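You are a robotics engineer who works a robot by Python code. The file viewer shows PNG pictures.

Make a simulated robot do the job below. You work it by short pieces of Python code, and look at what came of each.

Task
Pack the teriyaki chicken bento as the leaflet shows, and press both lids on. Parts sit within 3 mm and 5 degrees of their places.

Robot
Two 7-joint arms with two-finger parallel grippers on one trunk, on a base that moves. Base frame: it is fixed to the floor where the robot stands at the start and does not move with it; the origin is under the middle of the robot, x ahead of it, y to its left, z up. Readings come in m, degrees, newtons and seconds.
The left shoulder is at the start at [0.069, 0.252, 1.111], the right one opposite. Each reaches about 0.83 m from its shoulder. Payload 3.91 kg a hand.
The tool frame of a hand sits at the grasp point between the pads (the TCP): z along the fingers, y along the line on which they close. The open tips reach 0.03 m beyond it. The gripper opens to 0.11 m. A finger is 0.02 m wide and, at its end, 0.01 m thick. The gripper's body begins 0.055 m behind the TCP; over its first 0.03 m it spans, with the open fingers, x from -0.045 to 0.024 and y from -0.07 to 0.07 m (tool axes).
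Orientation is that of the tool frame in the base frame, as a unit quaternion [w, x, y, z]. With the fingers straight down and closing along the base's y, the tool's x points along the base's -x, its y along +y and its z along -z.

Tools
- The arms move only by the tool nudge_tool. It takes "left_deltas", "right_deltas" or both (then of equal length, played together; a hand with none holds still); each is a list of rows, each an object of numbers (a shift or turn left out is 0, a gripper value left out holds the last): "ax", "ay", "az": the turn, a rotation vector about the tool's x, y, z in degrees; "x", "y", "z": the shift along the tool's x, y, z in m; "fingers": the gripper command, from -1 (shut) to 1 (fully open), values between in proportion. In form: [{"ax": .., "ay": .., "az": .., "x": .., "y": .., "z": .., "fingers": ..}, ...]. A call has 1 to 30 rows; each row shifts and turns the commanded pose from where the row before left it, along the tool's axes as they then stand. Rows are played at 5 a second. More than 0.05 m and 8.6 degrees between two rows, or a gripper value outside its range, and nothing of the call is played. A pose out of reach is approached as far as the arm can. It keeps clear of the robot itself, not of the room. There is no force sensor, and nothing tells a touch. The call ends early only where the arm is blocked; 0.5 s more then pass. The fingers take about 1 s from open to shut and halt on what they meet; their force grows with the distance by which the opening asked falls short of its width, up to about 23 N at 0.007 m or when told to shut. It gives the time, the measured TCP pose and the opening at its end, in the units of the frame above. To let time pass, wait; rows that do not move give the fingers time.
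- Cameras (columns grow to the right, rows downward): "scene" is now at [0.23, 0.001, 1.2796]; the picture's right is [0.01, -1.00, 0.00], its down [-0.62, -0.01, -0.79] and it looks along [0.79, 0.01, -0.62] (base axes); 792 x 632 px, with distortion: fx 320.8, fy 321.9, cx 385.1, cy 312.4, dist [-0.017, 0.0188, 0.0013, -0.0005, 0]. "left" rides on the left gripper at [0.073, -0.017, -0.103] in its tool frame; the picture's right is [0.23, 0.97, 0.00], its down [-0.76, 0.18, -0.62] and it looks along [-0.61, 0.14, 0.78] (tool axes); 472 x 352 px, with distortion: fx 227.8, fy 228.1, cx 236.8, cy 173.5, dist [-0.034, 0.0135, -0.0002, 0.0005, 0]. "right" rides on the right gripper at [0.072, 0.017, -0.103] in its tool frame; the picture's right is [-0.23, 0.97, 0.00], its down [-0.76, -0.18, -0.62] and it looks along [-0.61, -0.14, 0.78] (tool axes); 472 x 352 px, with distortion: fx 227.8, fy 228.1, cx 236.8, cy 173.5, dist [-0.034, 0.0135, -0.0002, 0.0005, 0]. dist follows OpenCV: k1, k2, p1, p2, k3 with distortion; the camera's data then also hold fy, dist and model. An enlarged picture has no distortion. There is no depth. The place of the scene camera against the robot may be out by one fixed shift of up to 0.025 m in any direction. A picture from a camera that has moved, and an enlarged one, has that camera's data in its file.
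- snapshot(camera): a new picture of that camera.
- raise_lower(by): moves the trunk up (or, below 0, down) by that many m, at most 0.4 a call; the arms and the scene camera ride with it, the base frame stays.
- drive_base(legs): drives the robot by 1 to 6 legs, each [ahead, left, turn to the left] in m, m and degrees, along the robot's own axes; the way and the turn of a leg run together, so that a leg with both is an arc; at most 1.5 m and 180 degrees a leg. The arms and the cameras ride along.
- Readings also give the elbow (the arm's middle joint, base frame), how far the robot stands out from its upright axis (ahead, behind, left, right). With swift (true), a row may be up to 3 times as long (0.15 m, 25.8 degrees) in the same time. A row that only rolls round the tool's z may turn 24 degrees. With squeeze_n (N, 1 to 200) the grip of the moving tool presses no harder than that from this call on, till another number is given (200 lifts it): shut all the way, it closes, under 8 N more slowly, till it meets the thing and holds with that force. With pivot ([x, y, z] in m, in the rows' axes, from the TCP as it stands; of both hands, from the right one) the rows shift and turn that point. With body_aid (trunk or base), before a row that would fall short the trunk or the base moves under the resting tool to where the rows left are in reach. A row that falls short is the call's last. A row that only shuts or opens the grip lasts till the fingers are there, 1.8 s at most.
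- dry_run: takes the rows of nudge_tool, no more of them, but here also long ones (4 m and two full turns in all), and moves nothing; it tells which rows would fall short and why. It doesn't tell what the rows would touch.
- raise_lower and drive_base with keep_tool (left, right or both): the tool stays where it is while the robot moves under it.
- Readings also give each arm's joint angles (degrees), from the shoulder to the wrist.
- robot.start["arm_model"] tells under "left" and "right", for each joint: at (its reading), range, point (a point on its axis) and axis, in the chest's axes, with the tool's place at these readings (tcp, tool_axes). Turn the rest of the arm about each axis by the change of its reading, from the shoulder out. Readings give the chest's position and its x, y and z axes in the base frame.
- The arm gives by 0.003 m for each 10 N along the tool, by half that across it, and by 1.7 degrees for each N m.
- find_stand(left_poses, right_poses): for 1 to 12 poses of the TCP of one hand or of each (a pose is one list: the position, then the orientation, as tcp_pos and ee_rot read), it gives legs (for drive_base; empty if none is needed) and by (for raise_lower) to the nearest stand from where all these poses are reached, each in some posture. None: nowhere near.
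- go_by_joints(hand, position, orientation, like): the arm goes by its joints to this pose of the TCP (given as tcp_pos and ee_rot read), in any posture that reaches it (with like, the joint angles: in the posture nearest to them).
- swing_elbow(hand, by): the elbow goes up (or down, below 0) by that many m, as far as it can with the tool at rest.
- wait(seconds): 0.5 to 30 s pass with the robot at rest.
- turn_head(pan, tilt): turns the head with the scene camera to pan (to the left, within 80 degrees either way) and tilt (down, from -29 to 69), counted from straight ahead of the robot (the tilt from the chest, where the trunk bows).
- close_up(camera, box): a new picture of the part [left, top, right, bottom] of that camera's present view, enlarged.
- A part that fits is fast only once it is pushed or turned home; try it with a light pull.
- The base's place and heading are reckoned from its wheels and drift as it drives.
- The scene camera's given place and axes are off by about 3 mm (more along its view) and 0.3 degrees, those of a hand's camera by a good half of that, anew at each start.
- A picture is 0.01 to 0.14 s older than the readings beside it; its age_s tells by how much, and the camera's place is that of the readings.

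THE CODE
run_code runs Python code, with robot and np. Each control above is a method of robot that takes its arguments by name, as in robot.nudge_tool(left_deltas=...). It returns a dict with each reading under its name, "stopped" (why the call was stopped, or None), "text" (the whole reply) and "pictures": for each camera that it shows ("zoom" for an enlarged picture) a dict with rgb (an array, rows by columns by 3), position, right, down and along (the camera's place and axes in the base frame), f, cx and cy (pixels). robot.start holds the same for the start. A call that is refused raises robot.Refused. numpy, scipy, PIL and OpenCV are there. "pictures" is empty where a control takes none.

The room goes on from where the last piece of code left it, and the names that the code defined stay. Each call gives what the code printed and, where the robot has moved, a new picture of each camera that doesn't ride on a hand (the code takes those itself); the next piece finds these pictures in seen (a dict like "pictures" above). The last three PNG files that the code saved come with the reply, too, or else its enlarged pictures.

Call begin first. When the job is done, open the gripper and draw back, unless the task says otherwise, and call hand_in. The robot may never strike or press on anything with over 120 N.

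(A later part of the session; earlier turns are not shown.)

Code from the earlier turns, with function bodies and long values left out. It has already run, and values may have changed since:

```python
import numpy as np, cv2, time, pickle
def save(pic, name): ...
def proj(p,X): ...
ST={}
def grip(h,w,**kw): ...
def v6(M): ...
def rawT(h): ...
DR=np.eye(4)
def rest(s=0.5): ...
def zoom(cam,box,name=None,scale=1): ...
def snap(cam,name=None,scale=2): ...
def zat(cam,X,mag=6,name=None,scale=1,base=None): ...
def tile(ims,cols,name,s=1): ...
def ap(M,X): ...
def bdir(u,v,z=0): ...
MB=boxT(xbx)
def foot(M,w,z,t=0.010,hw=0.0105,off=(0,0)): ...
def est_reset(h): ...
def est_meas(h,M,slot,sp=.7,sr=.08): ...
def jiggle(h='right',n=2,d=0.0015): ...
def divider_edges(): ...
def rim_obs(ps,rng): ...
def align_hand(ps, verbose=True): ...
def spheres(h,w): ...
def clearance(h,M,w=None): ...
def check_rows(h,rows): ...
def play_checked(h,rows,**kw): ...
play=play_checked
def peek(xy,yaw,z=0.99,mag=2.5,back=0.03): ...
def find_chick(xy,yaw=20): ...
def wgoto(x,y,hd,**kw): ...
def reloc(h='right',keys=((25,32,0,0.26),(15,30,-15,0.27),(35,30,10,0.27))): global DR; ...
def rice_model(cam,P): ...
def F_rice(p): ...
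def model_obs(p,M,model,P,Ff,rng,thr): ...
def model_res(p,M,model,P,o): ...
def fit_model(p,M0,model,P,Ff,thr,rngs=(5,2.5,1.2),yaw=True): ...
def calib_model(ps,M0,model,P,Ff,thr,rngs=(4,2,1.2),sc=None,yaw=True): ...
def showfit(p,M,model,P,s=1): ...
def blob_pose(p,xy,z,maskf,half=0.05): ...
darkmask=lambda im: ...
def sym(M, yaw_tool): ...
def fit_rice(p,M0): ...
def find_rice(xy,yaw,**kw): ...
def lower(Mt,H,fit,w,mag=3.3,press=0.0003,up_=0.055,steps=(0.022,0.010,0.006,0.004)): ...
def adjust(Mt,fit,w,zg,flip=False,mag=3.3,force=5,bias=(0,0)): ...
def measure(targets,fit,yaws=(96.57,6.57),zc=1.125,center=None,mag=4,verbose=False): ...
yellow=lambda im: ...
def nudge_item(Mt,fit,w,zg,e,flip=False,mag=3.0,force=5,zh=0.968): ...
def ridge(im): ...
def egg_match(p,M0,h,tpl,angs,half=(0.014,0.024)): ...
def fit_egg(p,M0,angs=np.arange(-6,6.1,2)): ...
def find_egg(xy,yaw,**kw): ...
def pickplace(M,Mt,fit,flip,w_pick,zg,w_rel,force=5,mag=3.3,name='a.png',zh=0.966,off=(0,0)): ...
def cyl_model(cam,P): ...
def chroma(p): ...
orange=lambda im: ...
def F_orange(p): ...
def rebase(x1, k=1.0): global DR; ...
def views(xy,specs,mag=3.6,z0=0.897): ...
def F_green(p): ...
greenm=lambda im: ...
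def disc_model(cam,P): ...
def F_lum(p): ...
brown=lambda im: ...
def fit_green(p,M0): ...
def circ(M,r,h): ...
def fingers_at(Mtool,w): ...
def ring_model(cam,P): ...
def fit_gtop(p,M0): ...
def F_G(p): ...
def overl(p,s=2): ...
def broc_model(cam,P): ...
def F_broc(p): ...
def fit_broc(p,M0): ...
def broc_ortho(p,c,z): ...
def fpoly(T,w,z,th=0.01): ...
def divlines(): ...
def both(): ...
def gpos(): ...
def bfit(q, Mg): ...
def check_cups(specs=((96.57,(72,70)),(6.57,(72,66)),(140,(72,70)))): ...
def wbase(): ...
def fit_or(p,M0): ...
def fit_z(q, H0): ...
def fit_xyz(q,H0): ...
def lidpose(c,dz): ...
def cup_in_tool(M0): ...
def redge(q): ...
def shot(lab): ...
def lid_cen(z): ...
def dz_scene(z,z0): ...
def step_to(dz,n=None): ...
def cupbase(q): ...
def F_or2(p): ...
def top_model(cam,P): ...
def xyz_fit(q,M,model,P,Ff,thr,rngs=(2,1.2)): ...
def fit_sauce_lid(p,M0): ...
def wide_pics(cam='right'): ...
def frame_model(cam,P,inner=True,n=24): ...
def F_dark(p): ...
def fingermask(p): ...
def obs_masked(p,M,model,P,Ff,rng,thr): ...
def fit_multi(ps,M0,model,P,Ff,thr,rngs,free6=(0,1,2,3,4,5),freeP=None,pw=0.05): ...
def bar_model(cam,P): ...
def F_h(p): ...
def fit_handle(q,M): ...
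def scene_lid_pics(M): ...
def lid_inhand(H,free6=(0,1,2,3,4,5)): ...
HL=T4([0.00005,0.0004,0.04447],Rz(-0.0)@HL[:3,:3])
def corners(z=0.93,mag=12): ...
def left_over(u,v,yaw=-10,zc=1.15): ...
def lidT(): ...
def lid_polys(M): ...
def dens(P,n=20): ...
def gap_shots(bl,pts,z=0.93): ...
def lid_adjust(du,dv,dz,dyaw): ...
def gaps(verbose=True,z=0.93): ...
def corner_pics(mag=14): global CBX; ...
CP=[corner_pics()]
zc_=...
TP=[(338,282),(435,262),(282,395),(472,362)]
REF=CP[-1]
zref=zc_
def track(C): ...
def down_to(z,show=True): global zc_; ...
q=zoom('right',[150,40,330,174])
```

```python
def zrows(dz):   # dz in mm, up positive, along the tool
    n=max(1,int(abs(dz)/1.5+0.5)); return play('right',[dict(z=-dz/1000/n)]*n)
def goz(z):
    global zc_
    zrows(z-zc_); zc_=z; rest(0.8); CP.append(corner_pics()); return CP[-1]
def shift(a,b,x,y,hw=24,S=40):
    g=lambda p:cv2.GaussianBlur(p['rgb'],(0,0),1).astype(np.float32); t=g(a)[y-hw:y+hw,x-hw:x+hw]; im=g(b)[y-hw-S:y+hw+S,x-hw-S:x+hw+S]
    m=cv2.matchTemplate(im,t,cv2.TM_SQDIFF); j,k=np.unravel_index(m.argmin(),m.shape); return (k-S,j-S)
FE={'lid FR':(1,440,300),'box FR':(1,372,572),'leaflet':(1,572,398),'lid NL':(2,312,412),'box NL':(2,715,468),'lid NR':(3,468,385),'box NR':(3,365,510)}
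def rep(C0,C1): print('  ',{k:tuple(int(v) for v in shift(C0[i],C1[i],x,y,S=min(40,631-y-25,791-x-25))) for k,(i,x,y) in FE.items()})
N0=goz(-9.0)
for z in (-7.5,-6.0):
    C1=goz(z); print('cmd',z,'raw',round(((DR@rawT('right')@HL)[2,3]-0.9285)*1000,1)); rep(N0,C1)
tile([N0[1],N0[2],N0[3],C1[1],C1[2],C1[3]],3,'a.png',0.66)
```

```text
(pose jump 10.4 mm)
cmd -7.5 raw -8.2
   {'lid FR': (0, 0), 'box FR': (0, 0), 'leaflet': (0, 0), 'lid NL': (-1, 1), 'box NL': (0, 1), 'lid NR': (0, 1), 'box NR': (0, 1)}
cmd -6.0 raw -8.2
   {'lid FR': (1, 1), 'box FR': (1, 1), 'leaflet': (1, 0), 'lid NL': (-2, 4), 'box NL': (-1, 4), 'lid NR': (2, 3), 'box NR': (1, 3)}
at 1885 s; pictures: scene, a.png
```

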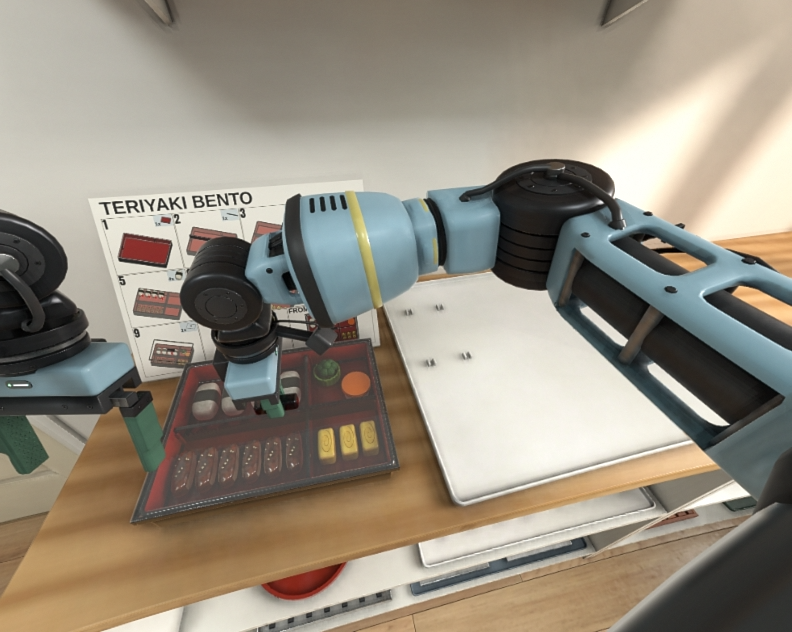

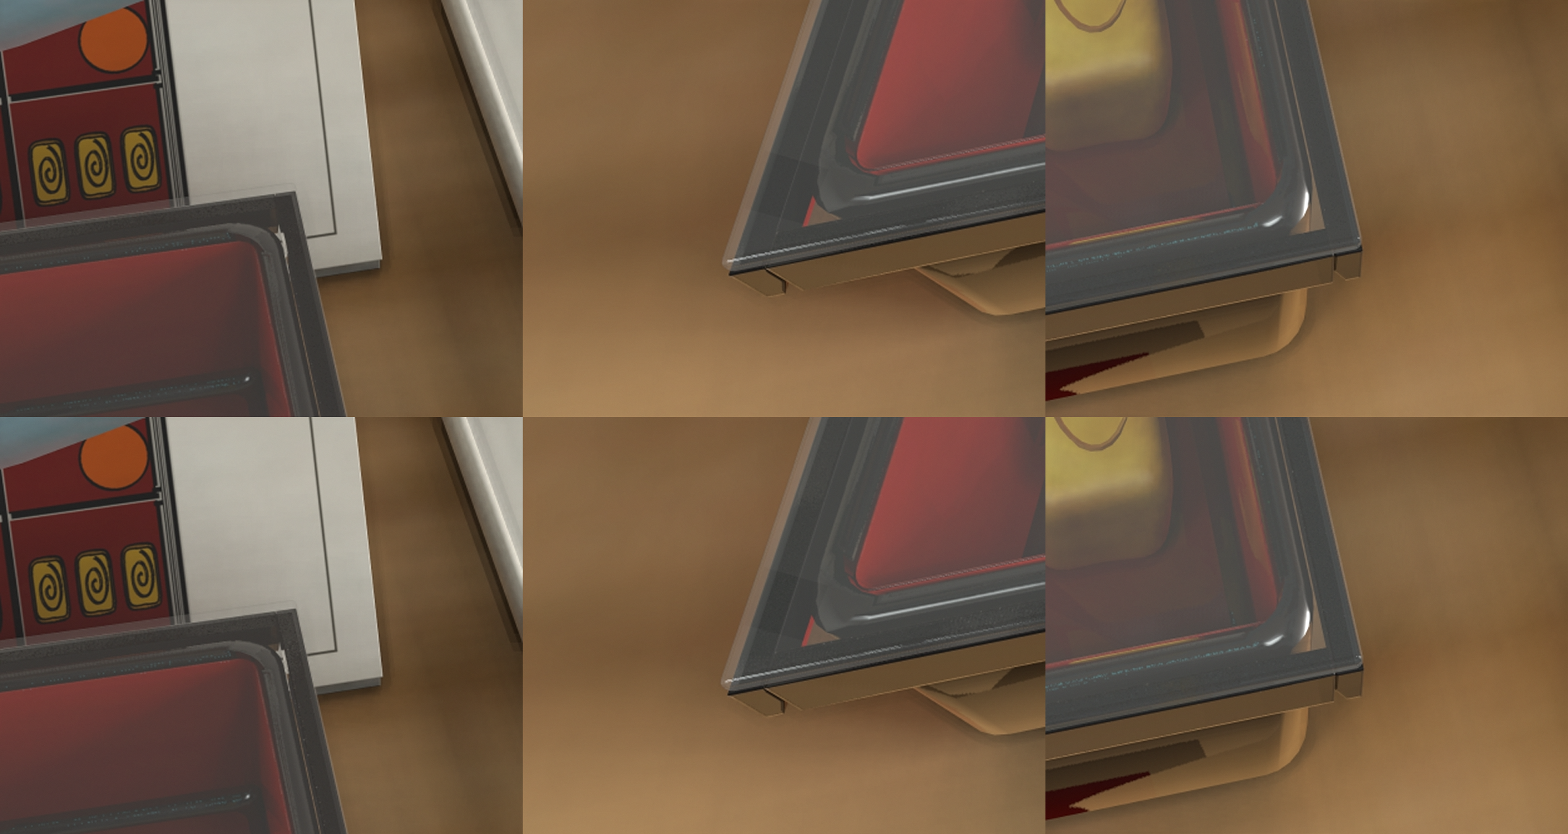

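```python
for z in (-4.8,-3.6,-2.4):
    C1=goz(z); raw=((DR@rawT('right')@HL)[2,3]-0.9285)*1000; print('cmd',z,'raw',round(raw,1)); rep(N0,C1)
    s=shift(N0[1],C1[1],440,300); s3=shift(N0[3],C1[3],468,385); s2=shift(N0[2],C1[2],312,412)
    if s[1]<=-3 or s3[1]<=-2 or s2[0]<=-9: break
x=gaps()
tile([N0[1],N0[2],N0[3],C1[1],C1[2],C1[3]],3,'a.png',0.66)
```

```text
cmd -4.8 raw -4.8
   {'lid FR': (-5, -12), 'box FR': (0, 1), 'leaflet': (0, 0), 'lid NL': (-29, 2), 'box NL': (0, 4), 'lid NR': (-2, -10), 'box NR': (1, 1)}
gaps [1.2  1.1  1.05 1.   1.   1.05] lid off du,dv,dyaw [0.34 0.34 0.05] z 0.9244
at 1886 s; pictures: scene, a.png
```

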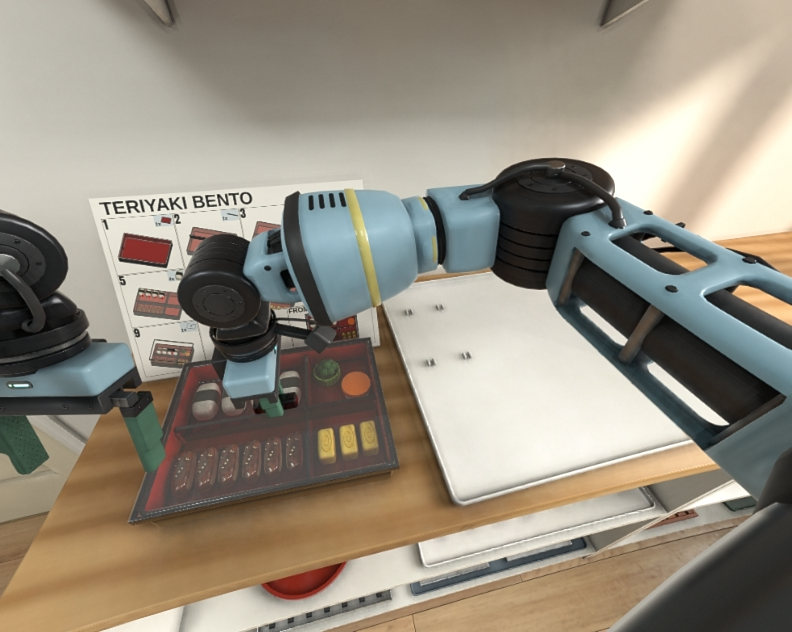

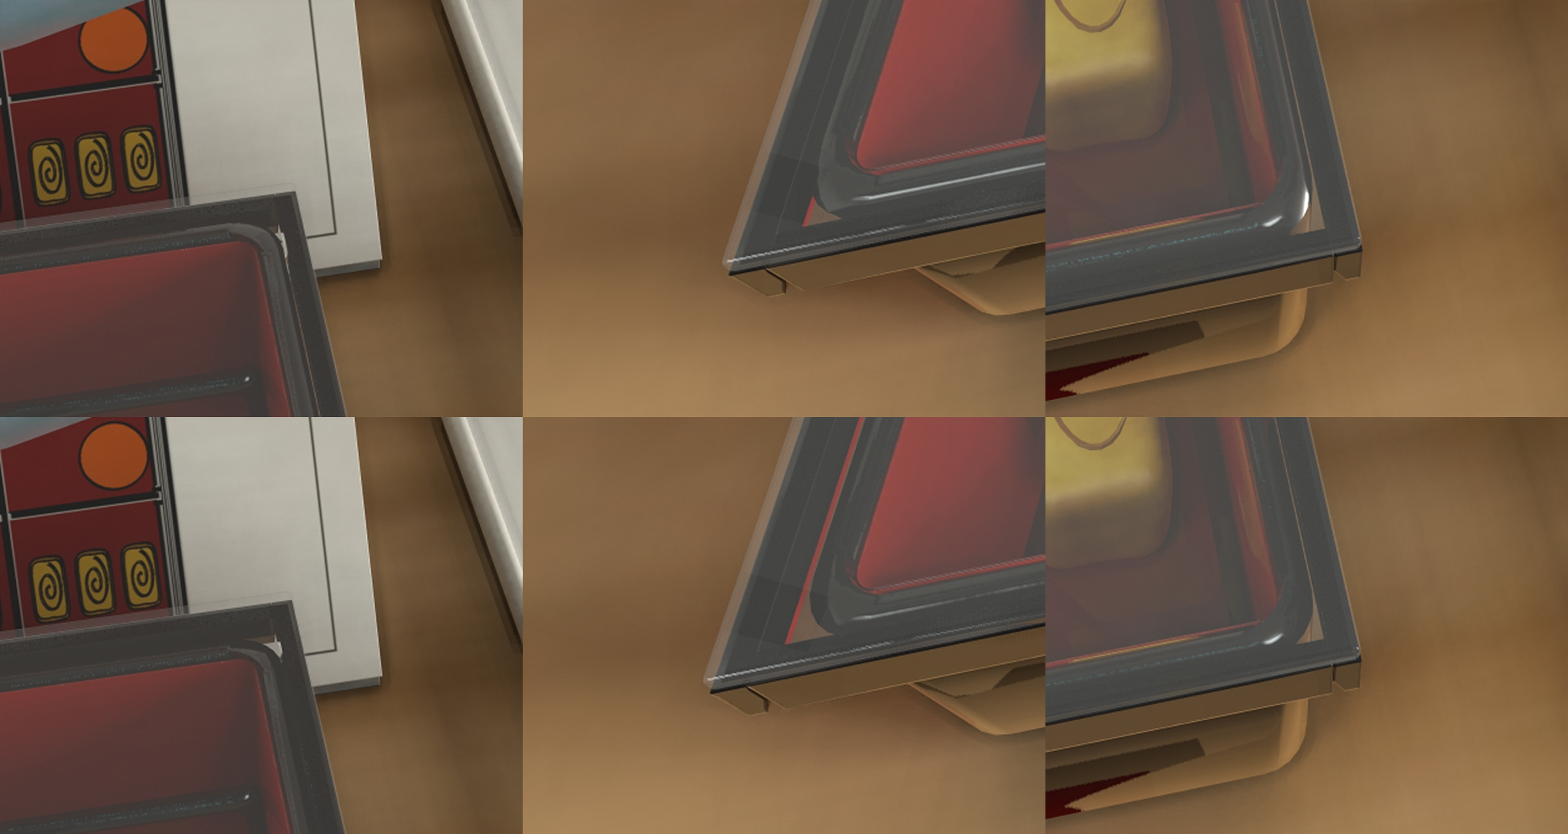

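```python
def rawz(): return round(((DR@rawT('right')@HL)[2,3]-0.9285)*1000,1)
for z in (-7,-9,-13,-17,-21):
    C1=goz(z); print('cmd',z,'raw',rawz()); 
rep(N0,C1); rest(1.0)
N1=goz(-9.0); print('neutral',rawz()); rep(N0,N1)
for z in (-7.6,-6.7):
    C1=goz(z); print('cmd',z,'raw',rawz()); rep(N1,C1)
x=gaps()
tile([N1[1],N1[2],N1[3],C1[1],C1[2],C1[3]],3,'a.png',0.66)
```

```text
cmd -7 raw -6.7
cmd -9 raw -8.5
cmd -13 raw -8.6
cmd -17 raw -8.6
cmd -21 raw -8.6
   {'lid FR': (-11, 4), 'box FR': (-7, -1), 'leaflet': (-6, -2), 'lid NL': (-8, 1), 'box NL': (1, -8), 'lid NR': (-14, -1), 'box NR': (-8, -9)}
neutral -8.6
   {'lid FR': (-9, 10), 'box FR': (-5, 4), 'leaflet': (-5, 3), 'lid NL': (9, 1), 'box NL': (12, -8), 'lid NR': (-13, 2), 'box NR': (-7, -5)}
cmd -7.6 raw -8.4
   {'lid FR': (0, 1), 'box FR': (0, 1), 'leaflet': (0, 1), 'lid NL': (-5, 5), 'box NL': (-2, 3), 'lid NR': (0, 4), 'box NR': (1, 2)}
cmd -6.7 raw -7.3
   {'lid FR': (0, -5), 'box FR': (0, 0), 'leaflet': (0, 0), 'lid NL': (-12, -3), 'box NL': (-1, 1), 'lid NR': (1, -5), 'box NR': (1, 0)}
gaps [1.15 1.15 1.15 1.1  1.1  1.1 ] lid off du,dv,dyaw [0.3  0.25 0.  ] z 0.9221
at 1900 s; pictures: scene, a.png
```

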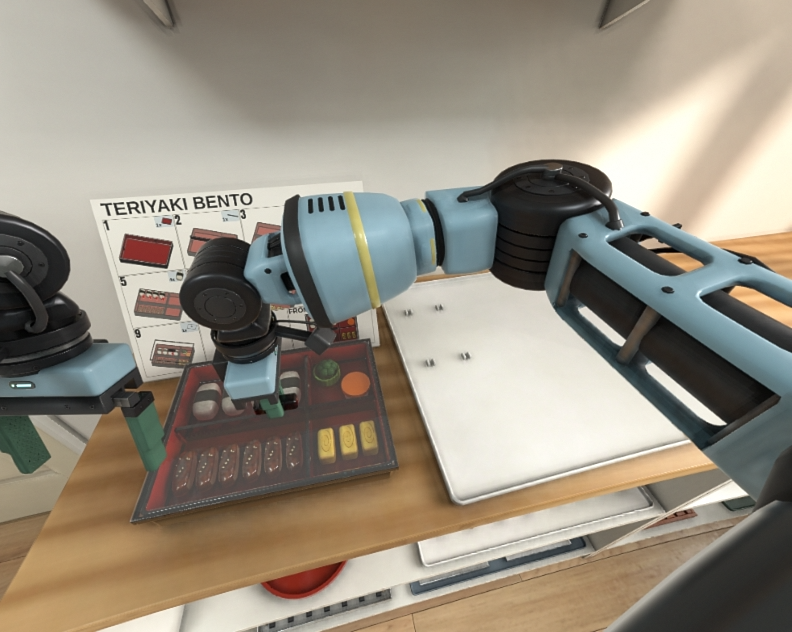

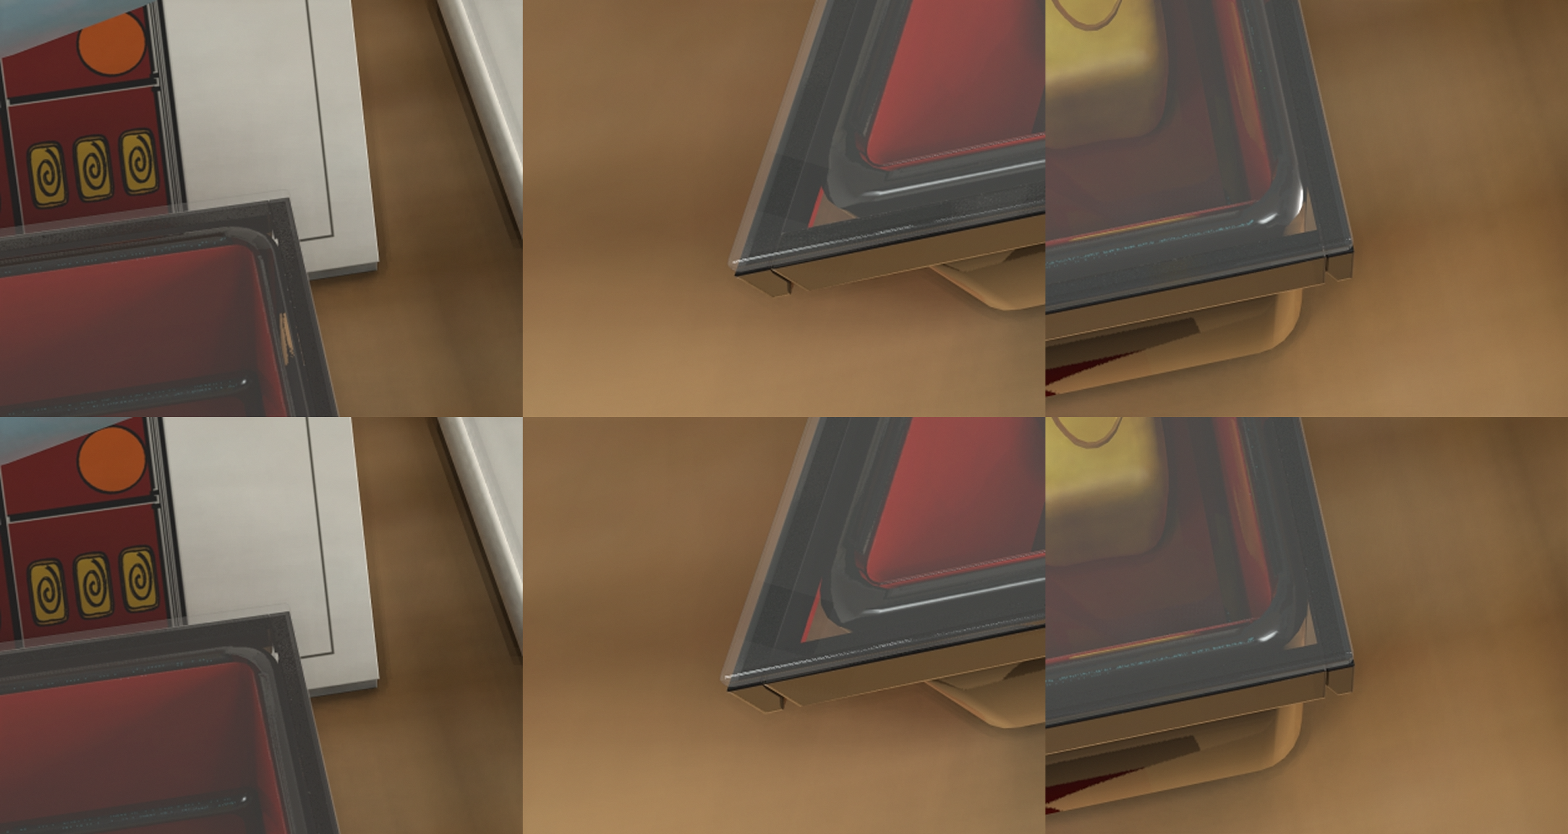

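```python
def lid_rise(C0,C1):
    s=lambda k:np.array(shift(C0[FE[k][0]],C1[FE[k][0]],FE[k][1],FE[k][2],S=min(45,631-FE[k][2]-25,791-FE[k][1]-25)))
    return np.round([-(s('lid FR')-s('box FR'))[1]/3.6,-(s('lid NL')-s('box NL'))[0]/8.3,-(s('lid NR')-s('box NR'))[1]/3.3],1)
def pull_test(F,up_=3.5):
    grip('right',0.028); goz(-8.3); grip('right',0.0,squeeze_n=F); rest(1.2); C0=corner_pics(); w=ST['right_opening']
    C1=goz(-8.3+up_); r=lid_rise(C0,C1); bx_=[tuple(int(v) for v in shift(C0[i],C1[i],x,y,S=20)) for k,(i,x,y) in FE.items() if k[:3] in('box','lea')]
    print('squeeze',F,'open',w,'hand raw',rawz(),'lid rose',r,'box px',bx_)
    if np.mean(r)>0.8: goz(-8.3)
    grip('right',0.028); goz(-8.3); return r
goz(-8.5)
for F in (1.0,1.5,2.2,3.0):
    r=pull_test(F)
    if np.mean(r)>2: break
```

```text
squeeze 1.0 open 0.0179 hand raw -4.9 lid rose [ 0.  -0.1  0. ] box px [(0, 0), (0, 0), (-1, 0), (1, 0)]
squeeze 1.5 open 0.018 hand raw -5.3 lid rose [0. 0. 0.] box px [(0, 0), (0, 0), (0, 1), (0, 1)]
squeeze 2.2 open 0.018 hand raw -5.9 lid rose [ 0.  -0.1  0. ] box px [(0, 0), (0, 0), (0, -2), (0, -1)]
squeeze 3.0 open 0.0178 hand raw -5.1 lid rose [0.  0.1 0. ] box px [(1, 0), (1, 0), (1, 2), (1, 1)]
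at 1933 s; pictures: scene, 4935_zoom.png, 4936_zoom.png, 4937_zoom.png
```

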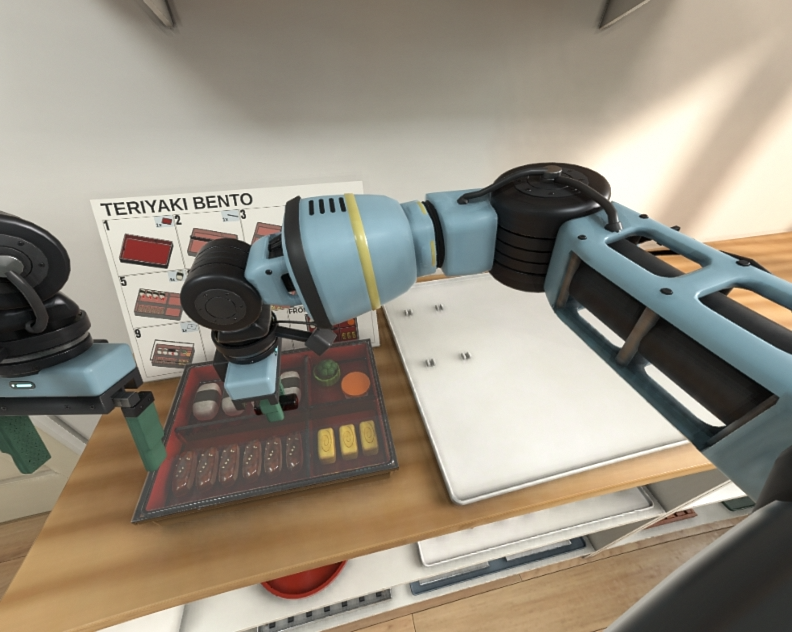

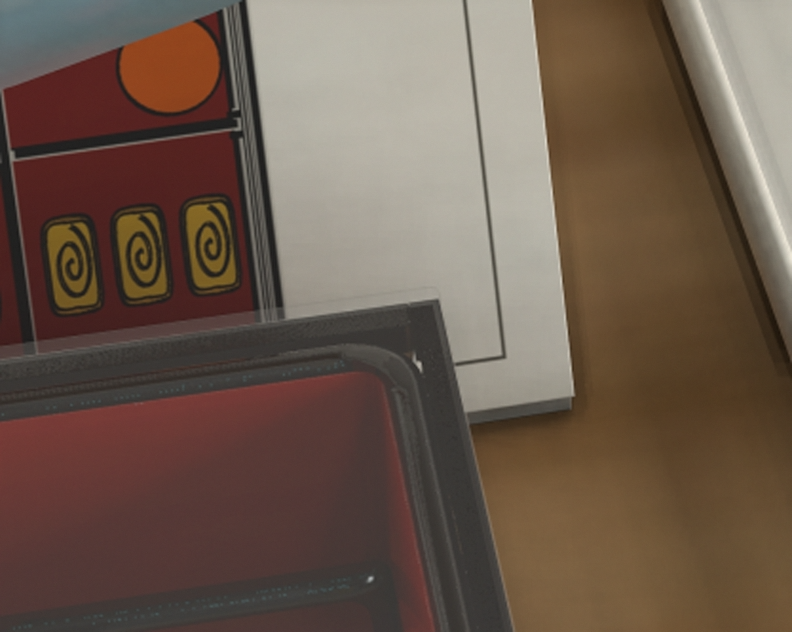

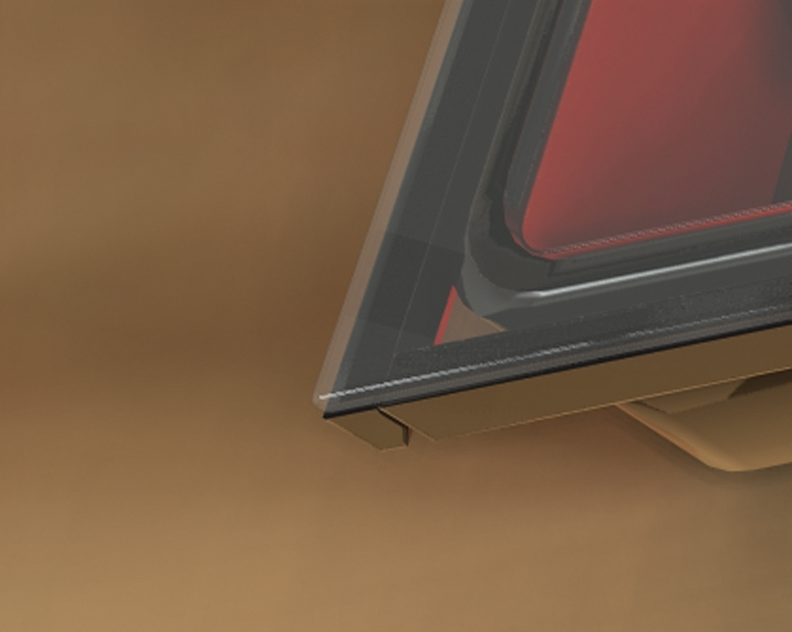

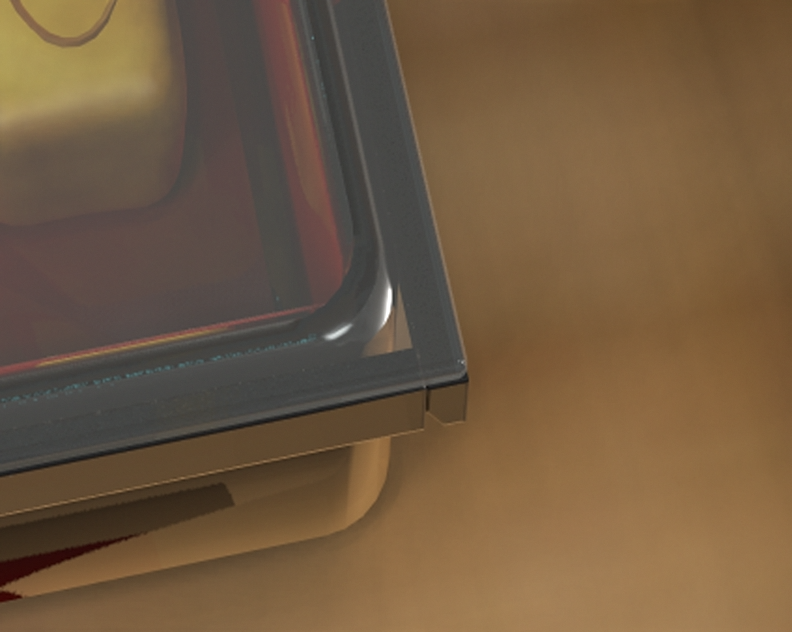

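```python
for F in (4.0,5.0,6.5,8.0):
    r=pull_test(F,4.5)
    if np.mean(r)>1: break
x=gaps(); save(CP[-1][2]['rgb'][::2,::2],'a.png')
```

```text
squeeze 4.0 open 0.0178 hand raw -6.9 lid rose [0. 0. 0.] box px [(1, 0), (0, 0), (0, 2), (1, 1)]
squeeze 5.0 open 0.0179 hand raw -3.1 lid rose [0.3 0.1 0. ] box px [(2, -1), (2, -1), (-4, 4), (3, 2)]
squeeze 6.5 open 0.0178 hand raw -4.3 lid rose [0.  0.  0.3] box px [(1, 0), (0, 0), (0, 1), (1, 1)]
squeeze 8.0 open 0.0178 hand raw -6.2 lid rose [ 0.   0.1 -0.3] box px [(1, 2), (1, 1), (-3, 8), (2, 6)]
gaps [1.   0.9  0.85 0.95 1.05 1.05] lid off du,dv,dyaw [0.34 0.55 0.06] z 0.9197
at 1967 s; pictures: scene, a.png
```

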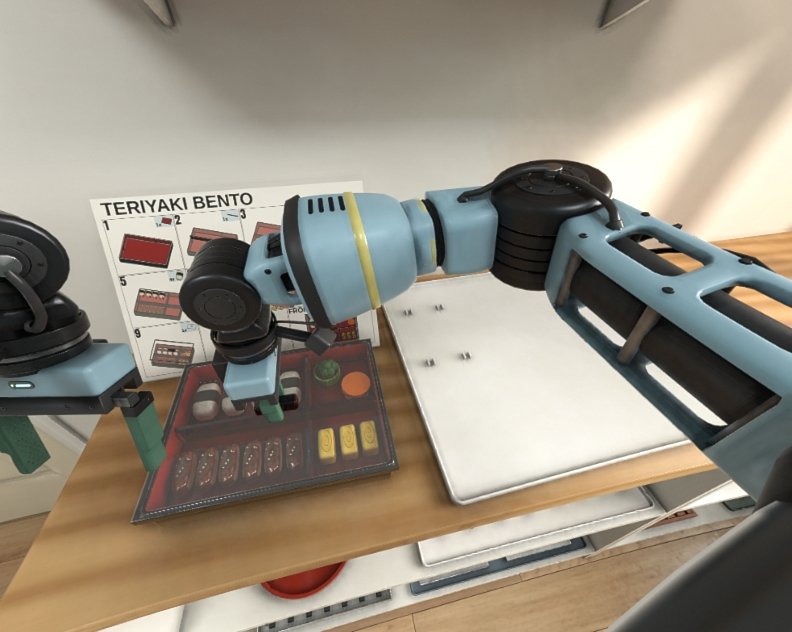

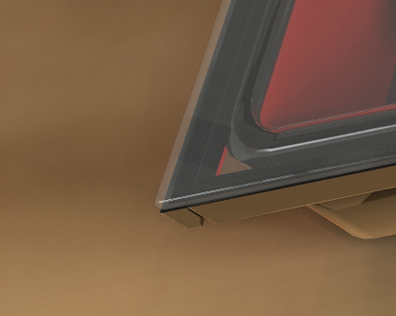

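```python
HBX=[190,62,290,137]
def hpic(): return zoom('right',HBX)
def slip(q0,q1):
    X=ap(q0['tcp']@HL,[-0.028,0,0.028]); u=proj(q0,X); x,y=int(u[0]),int(u[1]); g=lambda p:cv2.GaussianBlur(p['rgb'],(0,0),1.2).astype(np.float32)
    hw=30;S=min(70,y-hw-1); t=g(q0)[y-hw//2:y+hw//2+10,x-hw:x+hw]; im=g(q1)[y-hw//2-S:y+hw//2+10+20,x-hw-30:x+hw+30]; m=cv2.matchTemplate(im,t,cv2.TM_SQDIFF); j,k=np.unravel_index(m.argmin(),m.shape)
    d=np.array([k-30,j-S],float); e=proj(q0,X-[0,0,0.001])-u; return d@e/(e@e),d
def slide_test(F,steps):
    grip('right',0.028); goz(-9.2); grip('right',0.0,squeeze_n=F); rest(1.2); C0=corner_pics(); q0=hpic(); qs=[q0]
    for s in steps:
        C1=goz(-9.2+s); q=hpic(); qs.append(q); r=lid_rise(C0,C1); sl,d=slip(q0,q)
        print('F',F,'cmd',s,'slip',round(sl,1),d,'raw',rawz(),'lid',r,'box',[tuple(int(v) for v in shift(C0[i],C1[i],x,y,S=20)) for k,(i,x,y) in FE.items() if k[:3] in('box','lea')])
        if np.mean(r)>0.8: break
    if np.mean(r)>0.8: goz(-9.2)
    grip('right',0.028); goz(-9.2); return qs
qs=slide_test(8,(1.5,3,4.5,6,7.5,9))
tile(qs,4,'a.png',0.8)
```

```text
F 8 cmd 1.5 slip -1.8 [-16.   4.] raw -9.4 lid [ 0.   0.  -0.3] box [(0, 0), (0, 0), (0, 1), (1, 0)]
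F 8 cmd 3 slip -2.4 [-24.   5.] raw -9.1 lid [0.3 0.  0.3] box [(1, 1), (1, 0), (-1, 3), (1, 3)]
F 8 cmd 4.5 slip 0.3 [-16.  -3.] raw -7.2 lid [0.  0.1 0. ] box [(1, 0), (1, 0), (0, 1), (1, 1)]
F 8 cmd 6 slip 1.0 [-21.  -6.] raw -4.7 lid [0.  0.1 0. ] box [(1, 0), (1, 0), (1, 1), (1, 1)]
F 8 cmd 7.5 slip 4.0 [ -5. -14.] raw -3.9 lid [ 0.   0.  -0.3] box [(1, -1), (1, 0), (1, 0), (2, -1)]
F 8 cmd 9 slip 4.1 [-18. -16.] raw -2.4 lid [ 0.  -0.1  0. ] box [(1, -2), (1, 0), (1, -2), (2, -2)]
at 1982 s; pictures: scene, a.png
```

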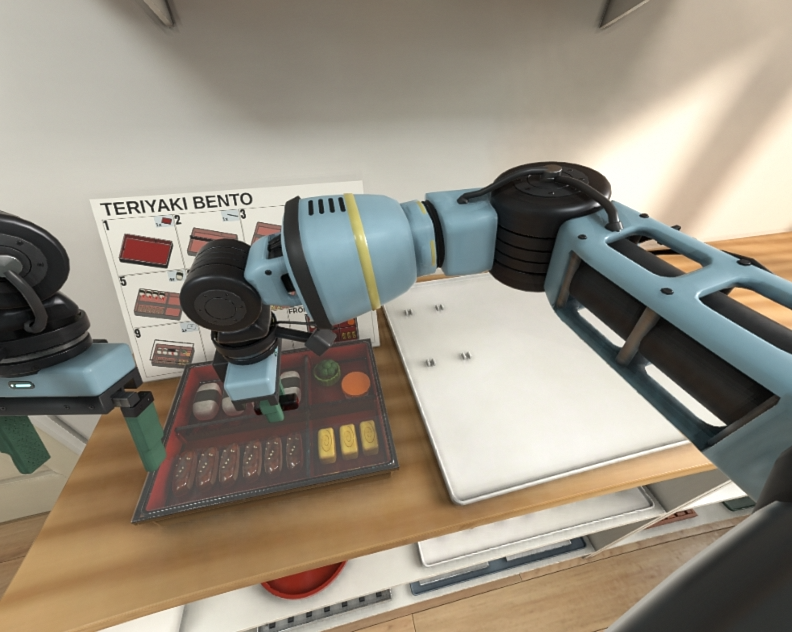

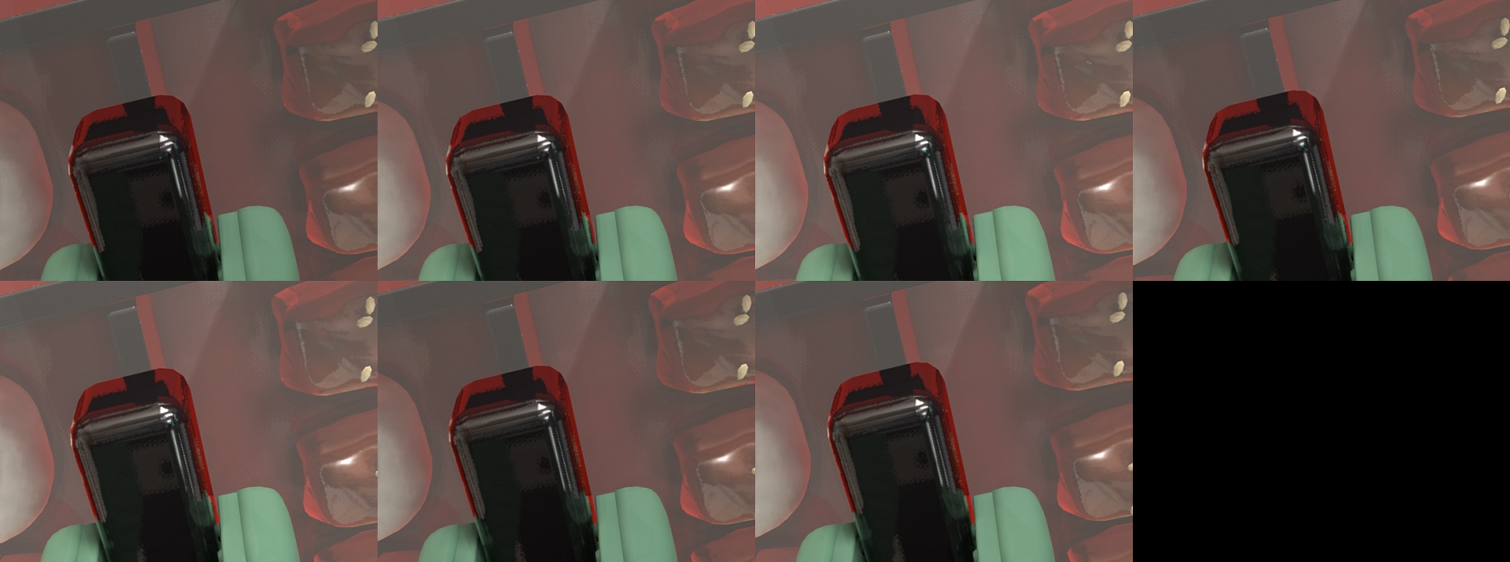

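```python
def subshift(a,b,x,y,hw=26,S=36,red=False):
    def g(p):
        im=p['rgb'].astype(np.float32)
        f=(im[...,0]-im[...,1]) if red else im.mean(2)
        return cv2.GaussianBlur(f,(0,0),1.2)
    S=min(S,631-y-hw-1,791-x-hw-1); t=g(a)[y-hw:y+hw,x-hw:x+hw]; im=g(b)[y-hw-S:y+hw+S,x-hw-S:x+hw+S]; m=cv2.matchTemplate(im,t,cv2.TM_CCOEFF_NORMED); j,k=np.unravel_index(m.argmax(),m.shape)
    if 0<j<m.shape[0]-1 and 0<k<m.shape[1]-1:
        pk=lambda a,b,c:0.5*(a-c)/(a-2*b+c); return np.array([k-S+pk(*m[j,k-1:k+2]),j-S+pk(*m[j-1:j+2,k])])
    return np.array([k-S,j-S],float)
def seat(C,R_=None):
    R_=N0 if R_ is None else R_
    return np.r_[subshift(R_[1],C[1],440,300)-subshift(R_[1],C[1],375,385,red=True),subshift(R_[2],C[2],320,412)-subshift(R_[2],C[2],520,240,red=True),subshift(R_[3],C[3],470,395)-subshift(R_[3],C[3],340,290,red=True)]
idx={id(c):i for i,c in enumerate(CP)}; print(idx[id(N0)],idx[id(N1)],len(CP))
for i in list(range(5,32))+list(range(32,len(CP),5)): print(i,np.round(seat(CP[i]),1))
X=ap(MB,[.155,.115,0.93-MB[2,3]])
for nm,d in (('up',np.array([0,0,.001])),('u',bdir(1,0)),('v',bdir(0,1))):
    print(nm,np.round(np.concatenate([proj(N0[i],ap(MB,[sx*.155,sy*.115,0.93-MB[2,3]])+d)-proj(N0[i],ap(MB,[sx*.155,sy*.115,0.93-MB[2,3]])) for i,sx,sy in ((1,1,1),(2,-1,-1),(3,1,-1))]),1))
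```

```text
13 22 58
5 [ -4.4 -12.  -20.2   2.4  -3.1  -5. ]
6 [ -4.1  -4.8 -14.    9.   -4.8   4.9]
7 [-3.7  5.  -9.1 10.3 -4.7  8.4]
8 [-3.7  4.8 -9.6 10.3 -5.1  8.3]
9 [-3.7  5.1 -9.5 10.  -4.8  7.9]
10 [-3.8  5.1 -9.4 10.2 -5.4  8. ]
11 [-3.6  5.1 -8.2  9.6 -5.4  8.5]
12 [-3.8  5.  -8.3  9.3 -5.5  6.9]
13 [-0.  0.  0.  0. -0.  0.]
14 [ 0.1 -0.  -0.3  0.2 -0.1 -0.2]
15 [ 0.1 -0.3  0.2  0.3  0.2  0.2]
16 [ -4.7 -13.7 -29.8  -2.1  -2.5 -11.3]
17 [ -4.5  -3.2 -14.9   3.9  -2.6  -4.1]
18 [ -3.7   5.  -10.2  11.   -5.5   9.4]
19 [-3.7  5.3 -9.7 10.5 -5.5  8.8]
20 [-3.9  5.4 -9.4 10.2 -5.7  8.6]
21 [-3.9  5.3 -9.3 10.1 -5.2  8.3]
22 [-4.3  4.2 -6.6  7.9 -6.1  6.2]
23 [-3.9  4.3 -9.2  9.2 -5.   6.7]
24 [ -4.1  -0.7 -17.7   3.5  -5.6  -0.5]
25 [-4.3  3.2 -5.8  6.3 -5.5  4.3]
26 [-4.4  3.6 -6.1  6.8 -5.6  4.4]
27 [-4.4  3.4 -5.2  6.8 -5.2  4.6]
28 [-4.2  3.5 -4.6  6.5 -6.   4.3]
29 [-4.6  3.5 -4.5  6.5 -5.6  4.2]
30 [-4.3  3.3 -5.1  6.8 -5.7  4.5]
31 [-4.4  3.6 -5.6  6.9 -5.4  4. ]
32 [-4.5  3.6 -5.7  6.8 -5.4  4.1]
37 [-4.4  3.4 -5.3  6.7 -5.2  4.1]
42 [-4.4  3.1 -5.3  7.  -5.   4.3]
47 [-4.   3.3 -6.2  7.4 -4.7  4.2]
52 [-4.   3.2 -6.4  7.6 -5.2  4.6]
57 [-4.4  3.5 -6.2  7.2 -4.8  3.8]
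up [-0.2 -5.5 -6.6 -3.9  0.3 -4.7]
u [ 7.8 -1.1 13.7 -2.8 10.7 -2.2]
v [ -1.2  -5.6   4.8 -14.   -2.4 -10.9]
at 1982 s; pictures: none, as the robot has not moved
```

```python
goz(12); grip('right',0.0,squeeze_n=12); rest(0.8); print(ST['right_opening'])
def tip_press(zmin,hold=2.0):
    for z in [8.5,6]+list(np.arange(3,zmin,-3.0))+[zmin]:
        C=goz(z); print('cmd',round(z,1),'raw',rawz(),np.round(seat(C),1))
    rest(hold); C=goz(zmin); print('held',rawz(),np.round(seat(C),1))
    for z in (0,5,12):
        if z>zmin: C=goz(z); print('cmd',z,'raw',rawz(),np.round(seat(C),1))
    return C
C=tip_press(-5); x=gaps()
zs=zat('scene',ap(MB,[0,0,0.96-MB[2,3]]),7); tile([zs,C[2]],2,'a.png',0.8)
```

```text
0.0001
cmd 8.5 raw 8.7 [-4.3  3.4 -6.2  7.2 -4.8  4.4]
cmd 6 raw 8.2 [-4.4  3.3 -6.3  7.5 -5.1  4.5]
cmd 3.0 raw 8.2 [-4.2  3.2 -5.3  7.  -4.6  3.8]
cmd 0.0 raw 8.2 [-4.4  3.6 -5.6  6.9 -5.2  4. ]
cmd -3.0 raw 8.2 [-4.3  3.8 -6.1  6.7 -5.1  3.9]
cmd -5 raw 8.2 [-4.6  3.5 -6.   6.7 -5.6  4.2]
held 8.2 [-4.4  3.3 -5.7  6.5 -5.4  4.3]
cmd 0 raw 8.2 [-4.3  3.6 -6.7  7.1 -5.   3.9]
cmd 5 raw 8.2 [-4.4  3.4 -6.1  7.2 -4.6  4.5]
cmd 12 raw 12.3 [-4.3  3.5 -6.2  7.6 -5.   4.4]
gaps [0.95 0.9  0.8  0.95 0.95 1.  ] lid off du,dv,dyaw [0.39 0.57 0.05] z 0.9397
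at 2005 s; pictures: scene, a.png
```

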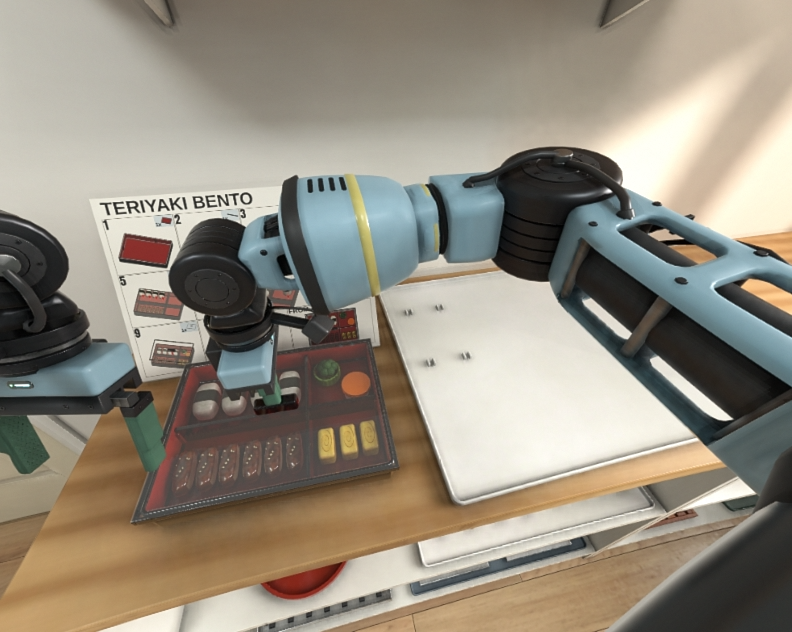

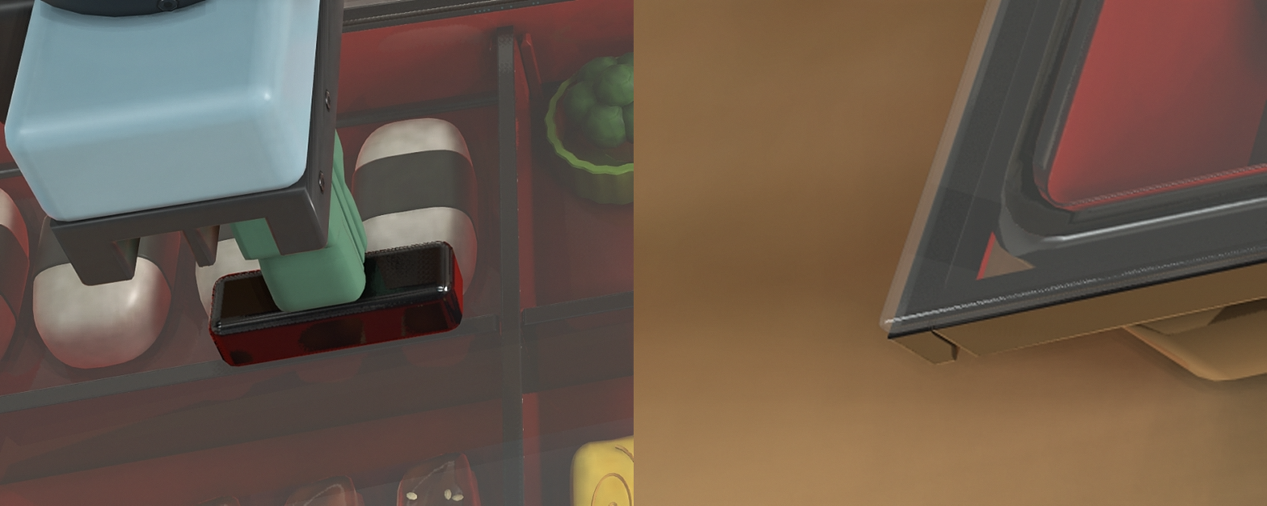

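```python
grip('right',0.03); goz(0); goz(-8.3)
grip('right',0.0,squeeze_n=6); rest(0.5); grip('right',0.0,squeeze_n=200); rest(0.6); print(ST['right_opening'],np.round(seat(corner_pics()),1))
for z in (-7.5,-6.7,-5.9,-5.1,-4.3,-3.5):
    C=goz(z); print('cmd',z,'raw',rawz(),np.round(seat(C),1),[tuple(int(v) for v in shift(CP[-2][i],C[i],x,y,S=20)) for k,(i,x,y) in FE.items() if k[:3] in('box','lea')])
    if seat(C)[1]<-4: break
tile([C[1],C[2],C[3]],3,'a.png',0.66)
```

```text
0.0177 [-4.1  3.4 -7.4  8.  -4.1  4.7]
cmd -7.5 raw -9.4 [-4.2  3.1 -6.9  7.9 -4.2  4.2] [(1, 1), (1, 1), (-2, 5), (1, 5)]
cmd -6.7 raw -9.4 [-4.2  3.  -7.   8.  -4.3  4.3] [(0, 0), (0, 0), (0, 1), (1, 0)]
cmd -5.9 raw -9.4 [-4.3  3.2 -6.6  8.  -4.6  4.5] [(0, 0), (0, 0), (0, 1), (1, 0)]
cmd -5.1 raw -9.4 [-4.2  3.1 -6.6  8.  -4.6  4.6] [(0, 0), (0, 0), (0, 0), (0, 0)]
cmd -4.3 raw -9.4 [-4.2  3.2 -7.2  8.4 -4.1  4.9] [(1, 1), (0, 0), (-3, 3), (1, 3)]
cmd -3.5 raw -4.0 [ -4.9 -19.3 -34.1  -9.3  -4.  -14.1] [(-1, -1), (-1, -1), (3, -6), (-2, -4)]
at 2021 s; pictures: scene, a.png
```

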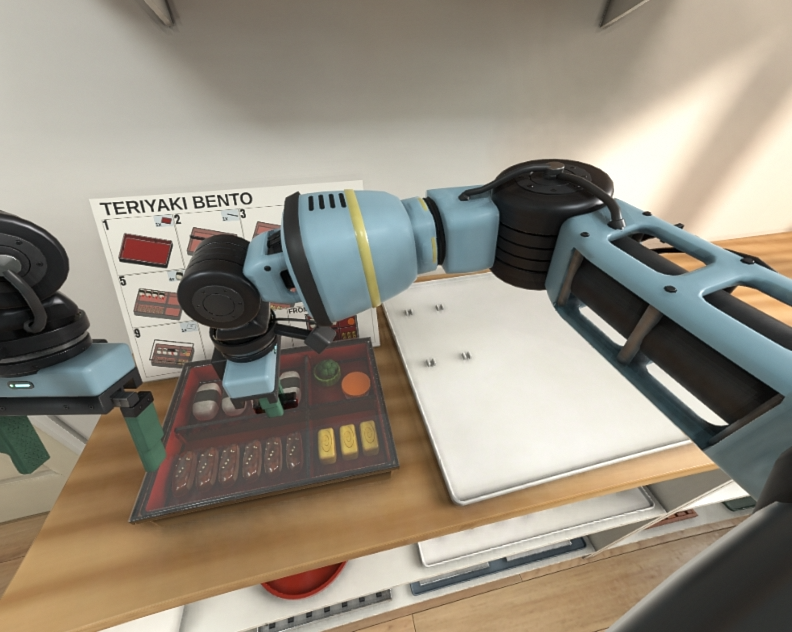

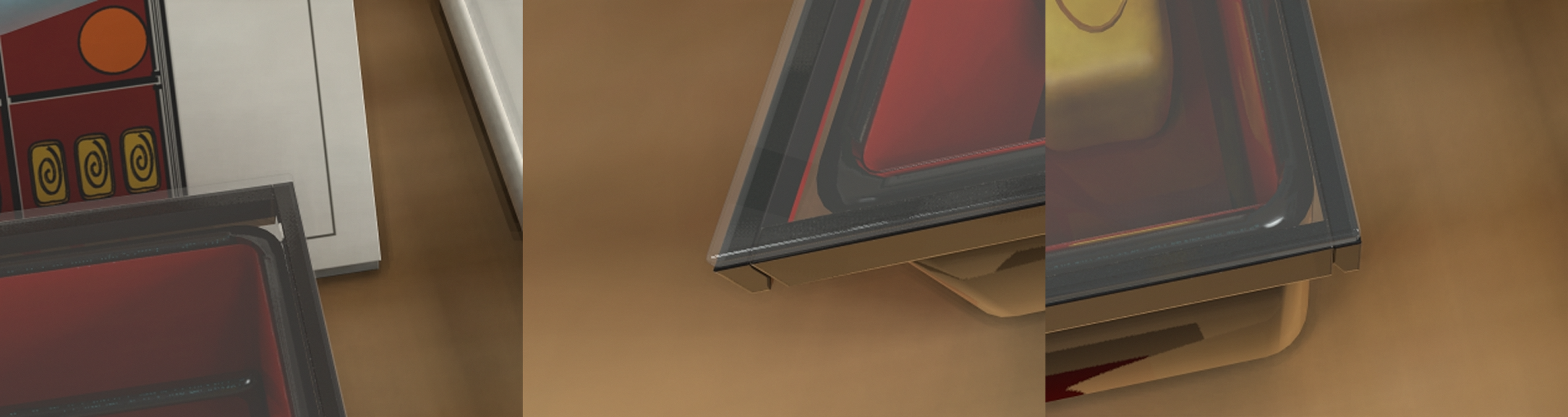

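```python
C0z=-7.6
def lidz(C): 
    s=seat(C); A=np.array([[-0.2,7.8,-1.2],[-5.5,-1.1,-5.6],[-6.6,13.7,4.8],[-3.9,-2.8,-14],[0.3,10.7,-2.4],[-4.7,-2.2,-10.9]]); return np.round(np.linalg.lstsq(A,s,rcond=None)[0],2)
def seq(zs_,lab=''):
    for z in zs_:
        C=goz(C0z+z); print(lab,'rel cmd',z,'raw',rawz(),'lid dz,du,dv',lidz(C))
print(lidz(CP[-1]))
seq((2,0.5,-0.7),'lay'); rest(3.0); seq((-0.7,),'wait'); seq((0.3,1.1,1.9),'pull')
```

```text
[ 3.86 -0.54 -0.28]
lay rel cmd 2 raw -5.8 lid dz,du,dv [ 1.71 -0.51 -0.14]
lay rel cmd 0.5 raw -6.8 lid dz,du,dv [ 0.77 -0.56 -0.04]
lay rel cmd -0.7 raw -8.3 lid dz,du,dv [-0.23 -0.58 -0.56]
wait rel cmd -0.7 raw -8.3 lid dz,du,dv [-0.21 -0.56 -0.56]
pull rel cmd 0.3 raw -8.2 lid dz,du,dv [-0.08 -0.61 -0.44]
pull rel cmd 1.1 raw -7.6 lid dz,du,dv [ 1.02 -0.58 -0.25]
pull rel cmd 1.9 raw -7.7 lid dz,du,dv [ 1.06 -0.55 -0.33]
at 2033 s; pictures: scene, 5344_zoom.png, 5345_zoom.png, 5346_zoom.png
```

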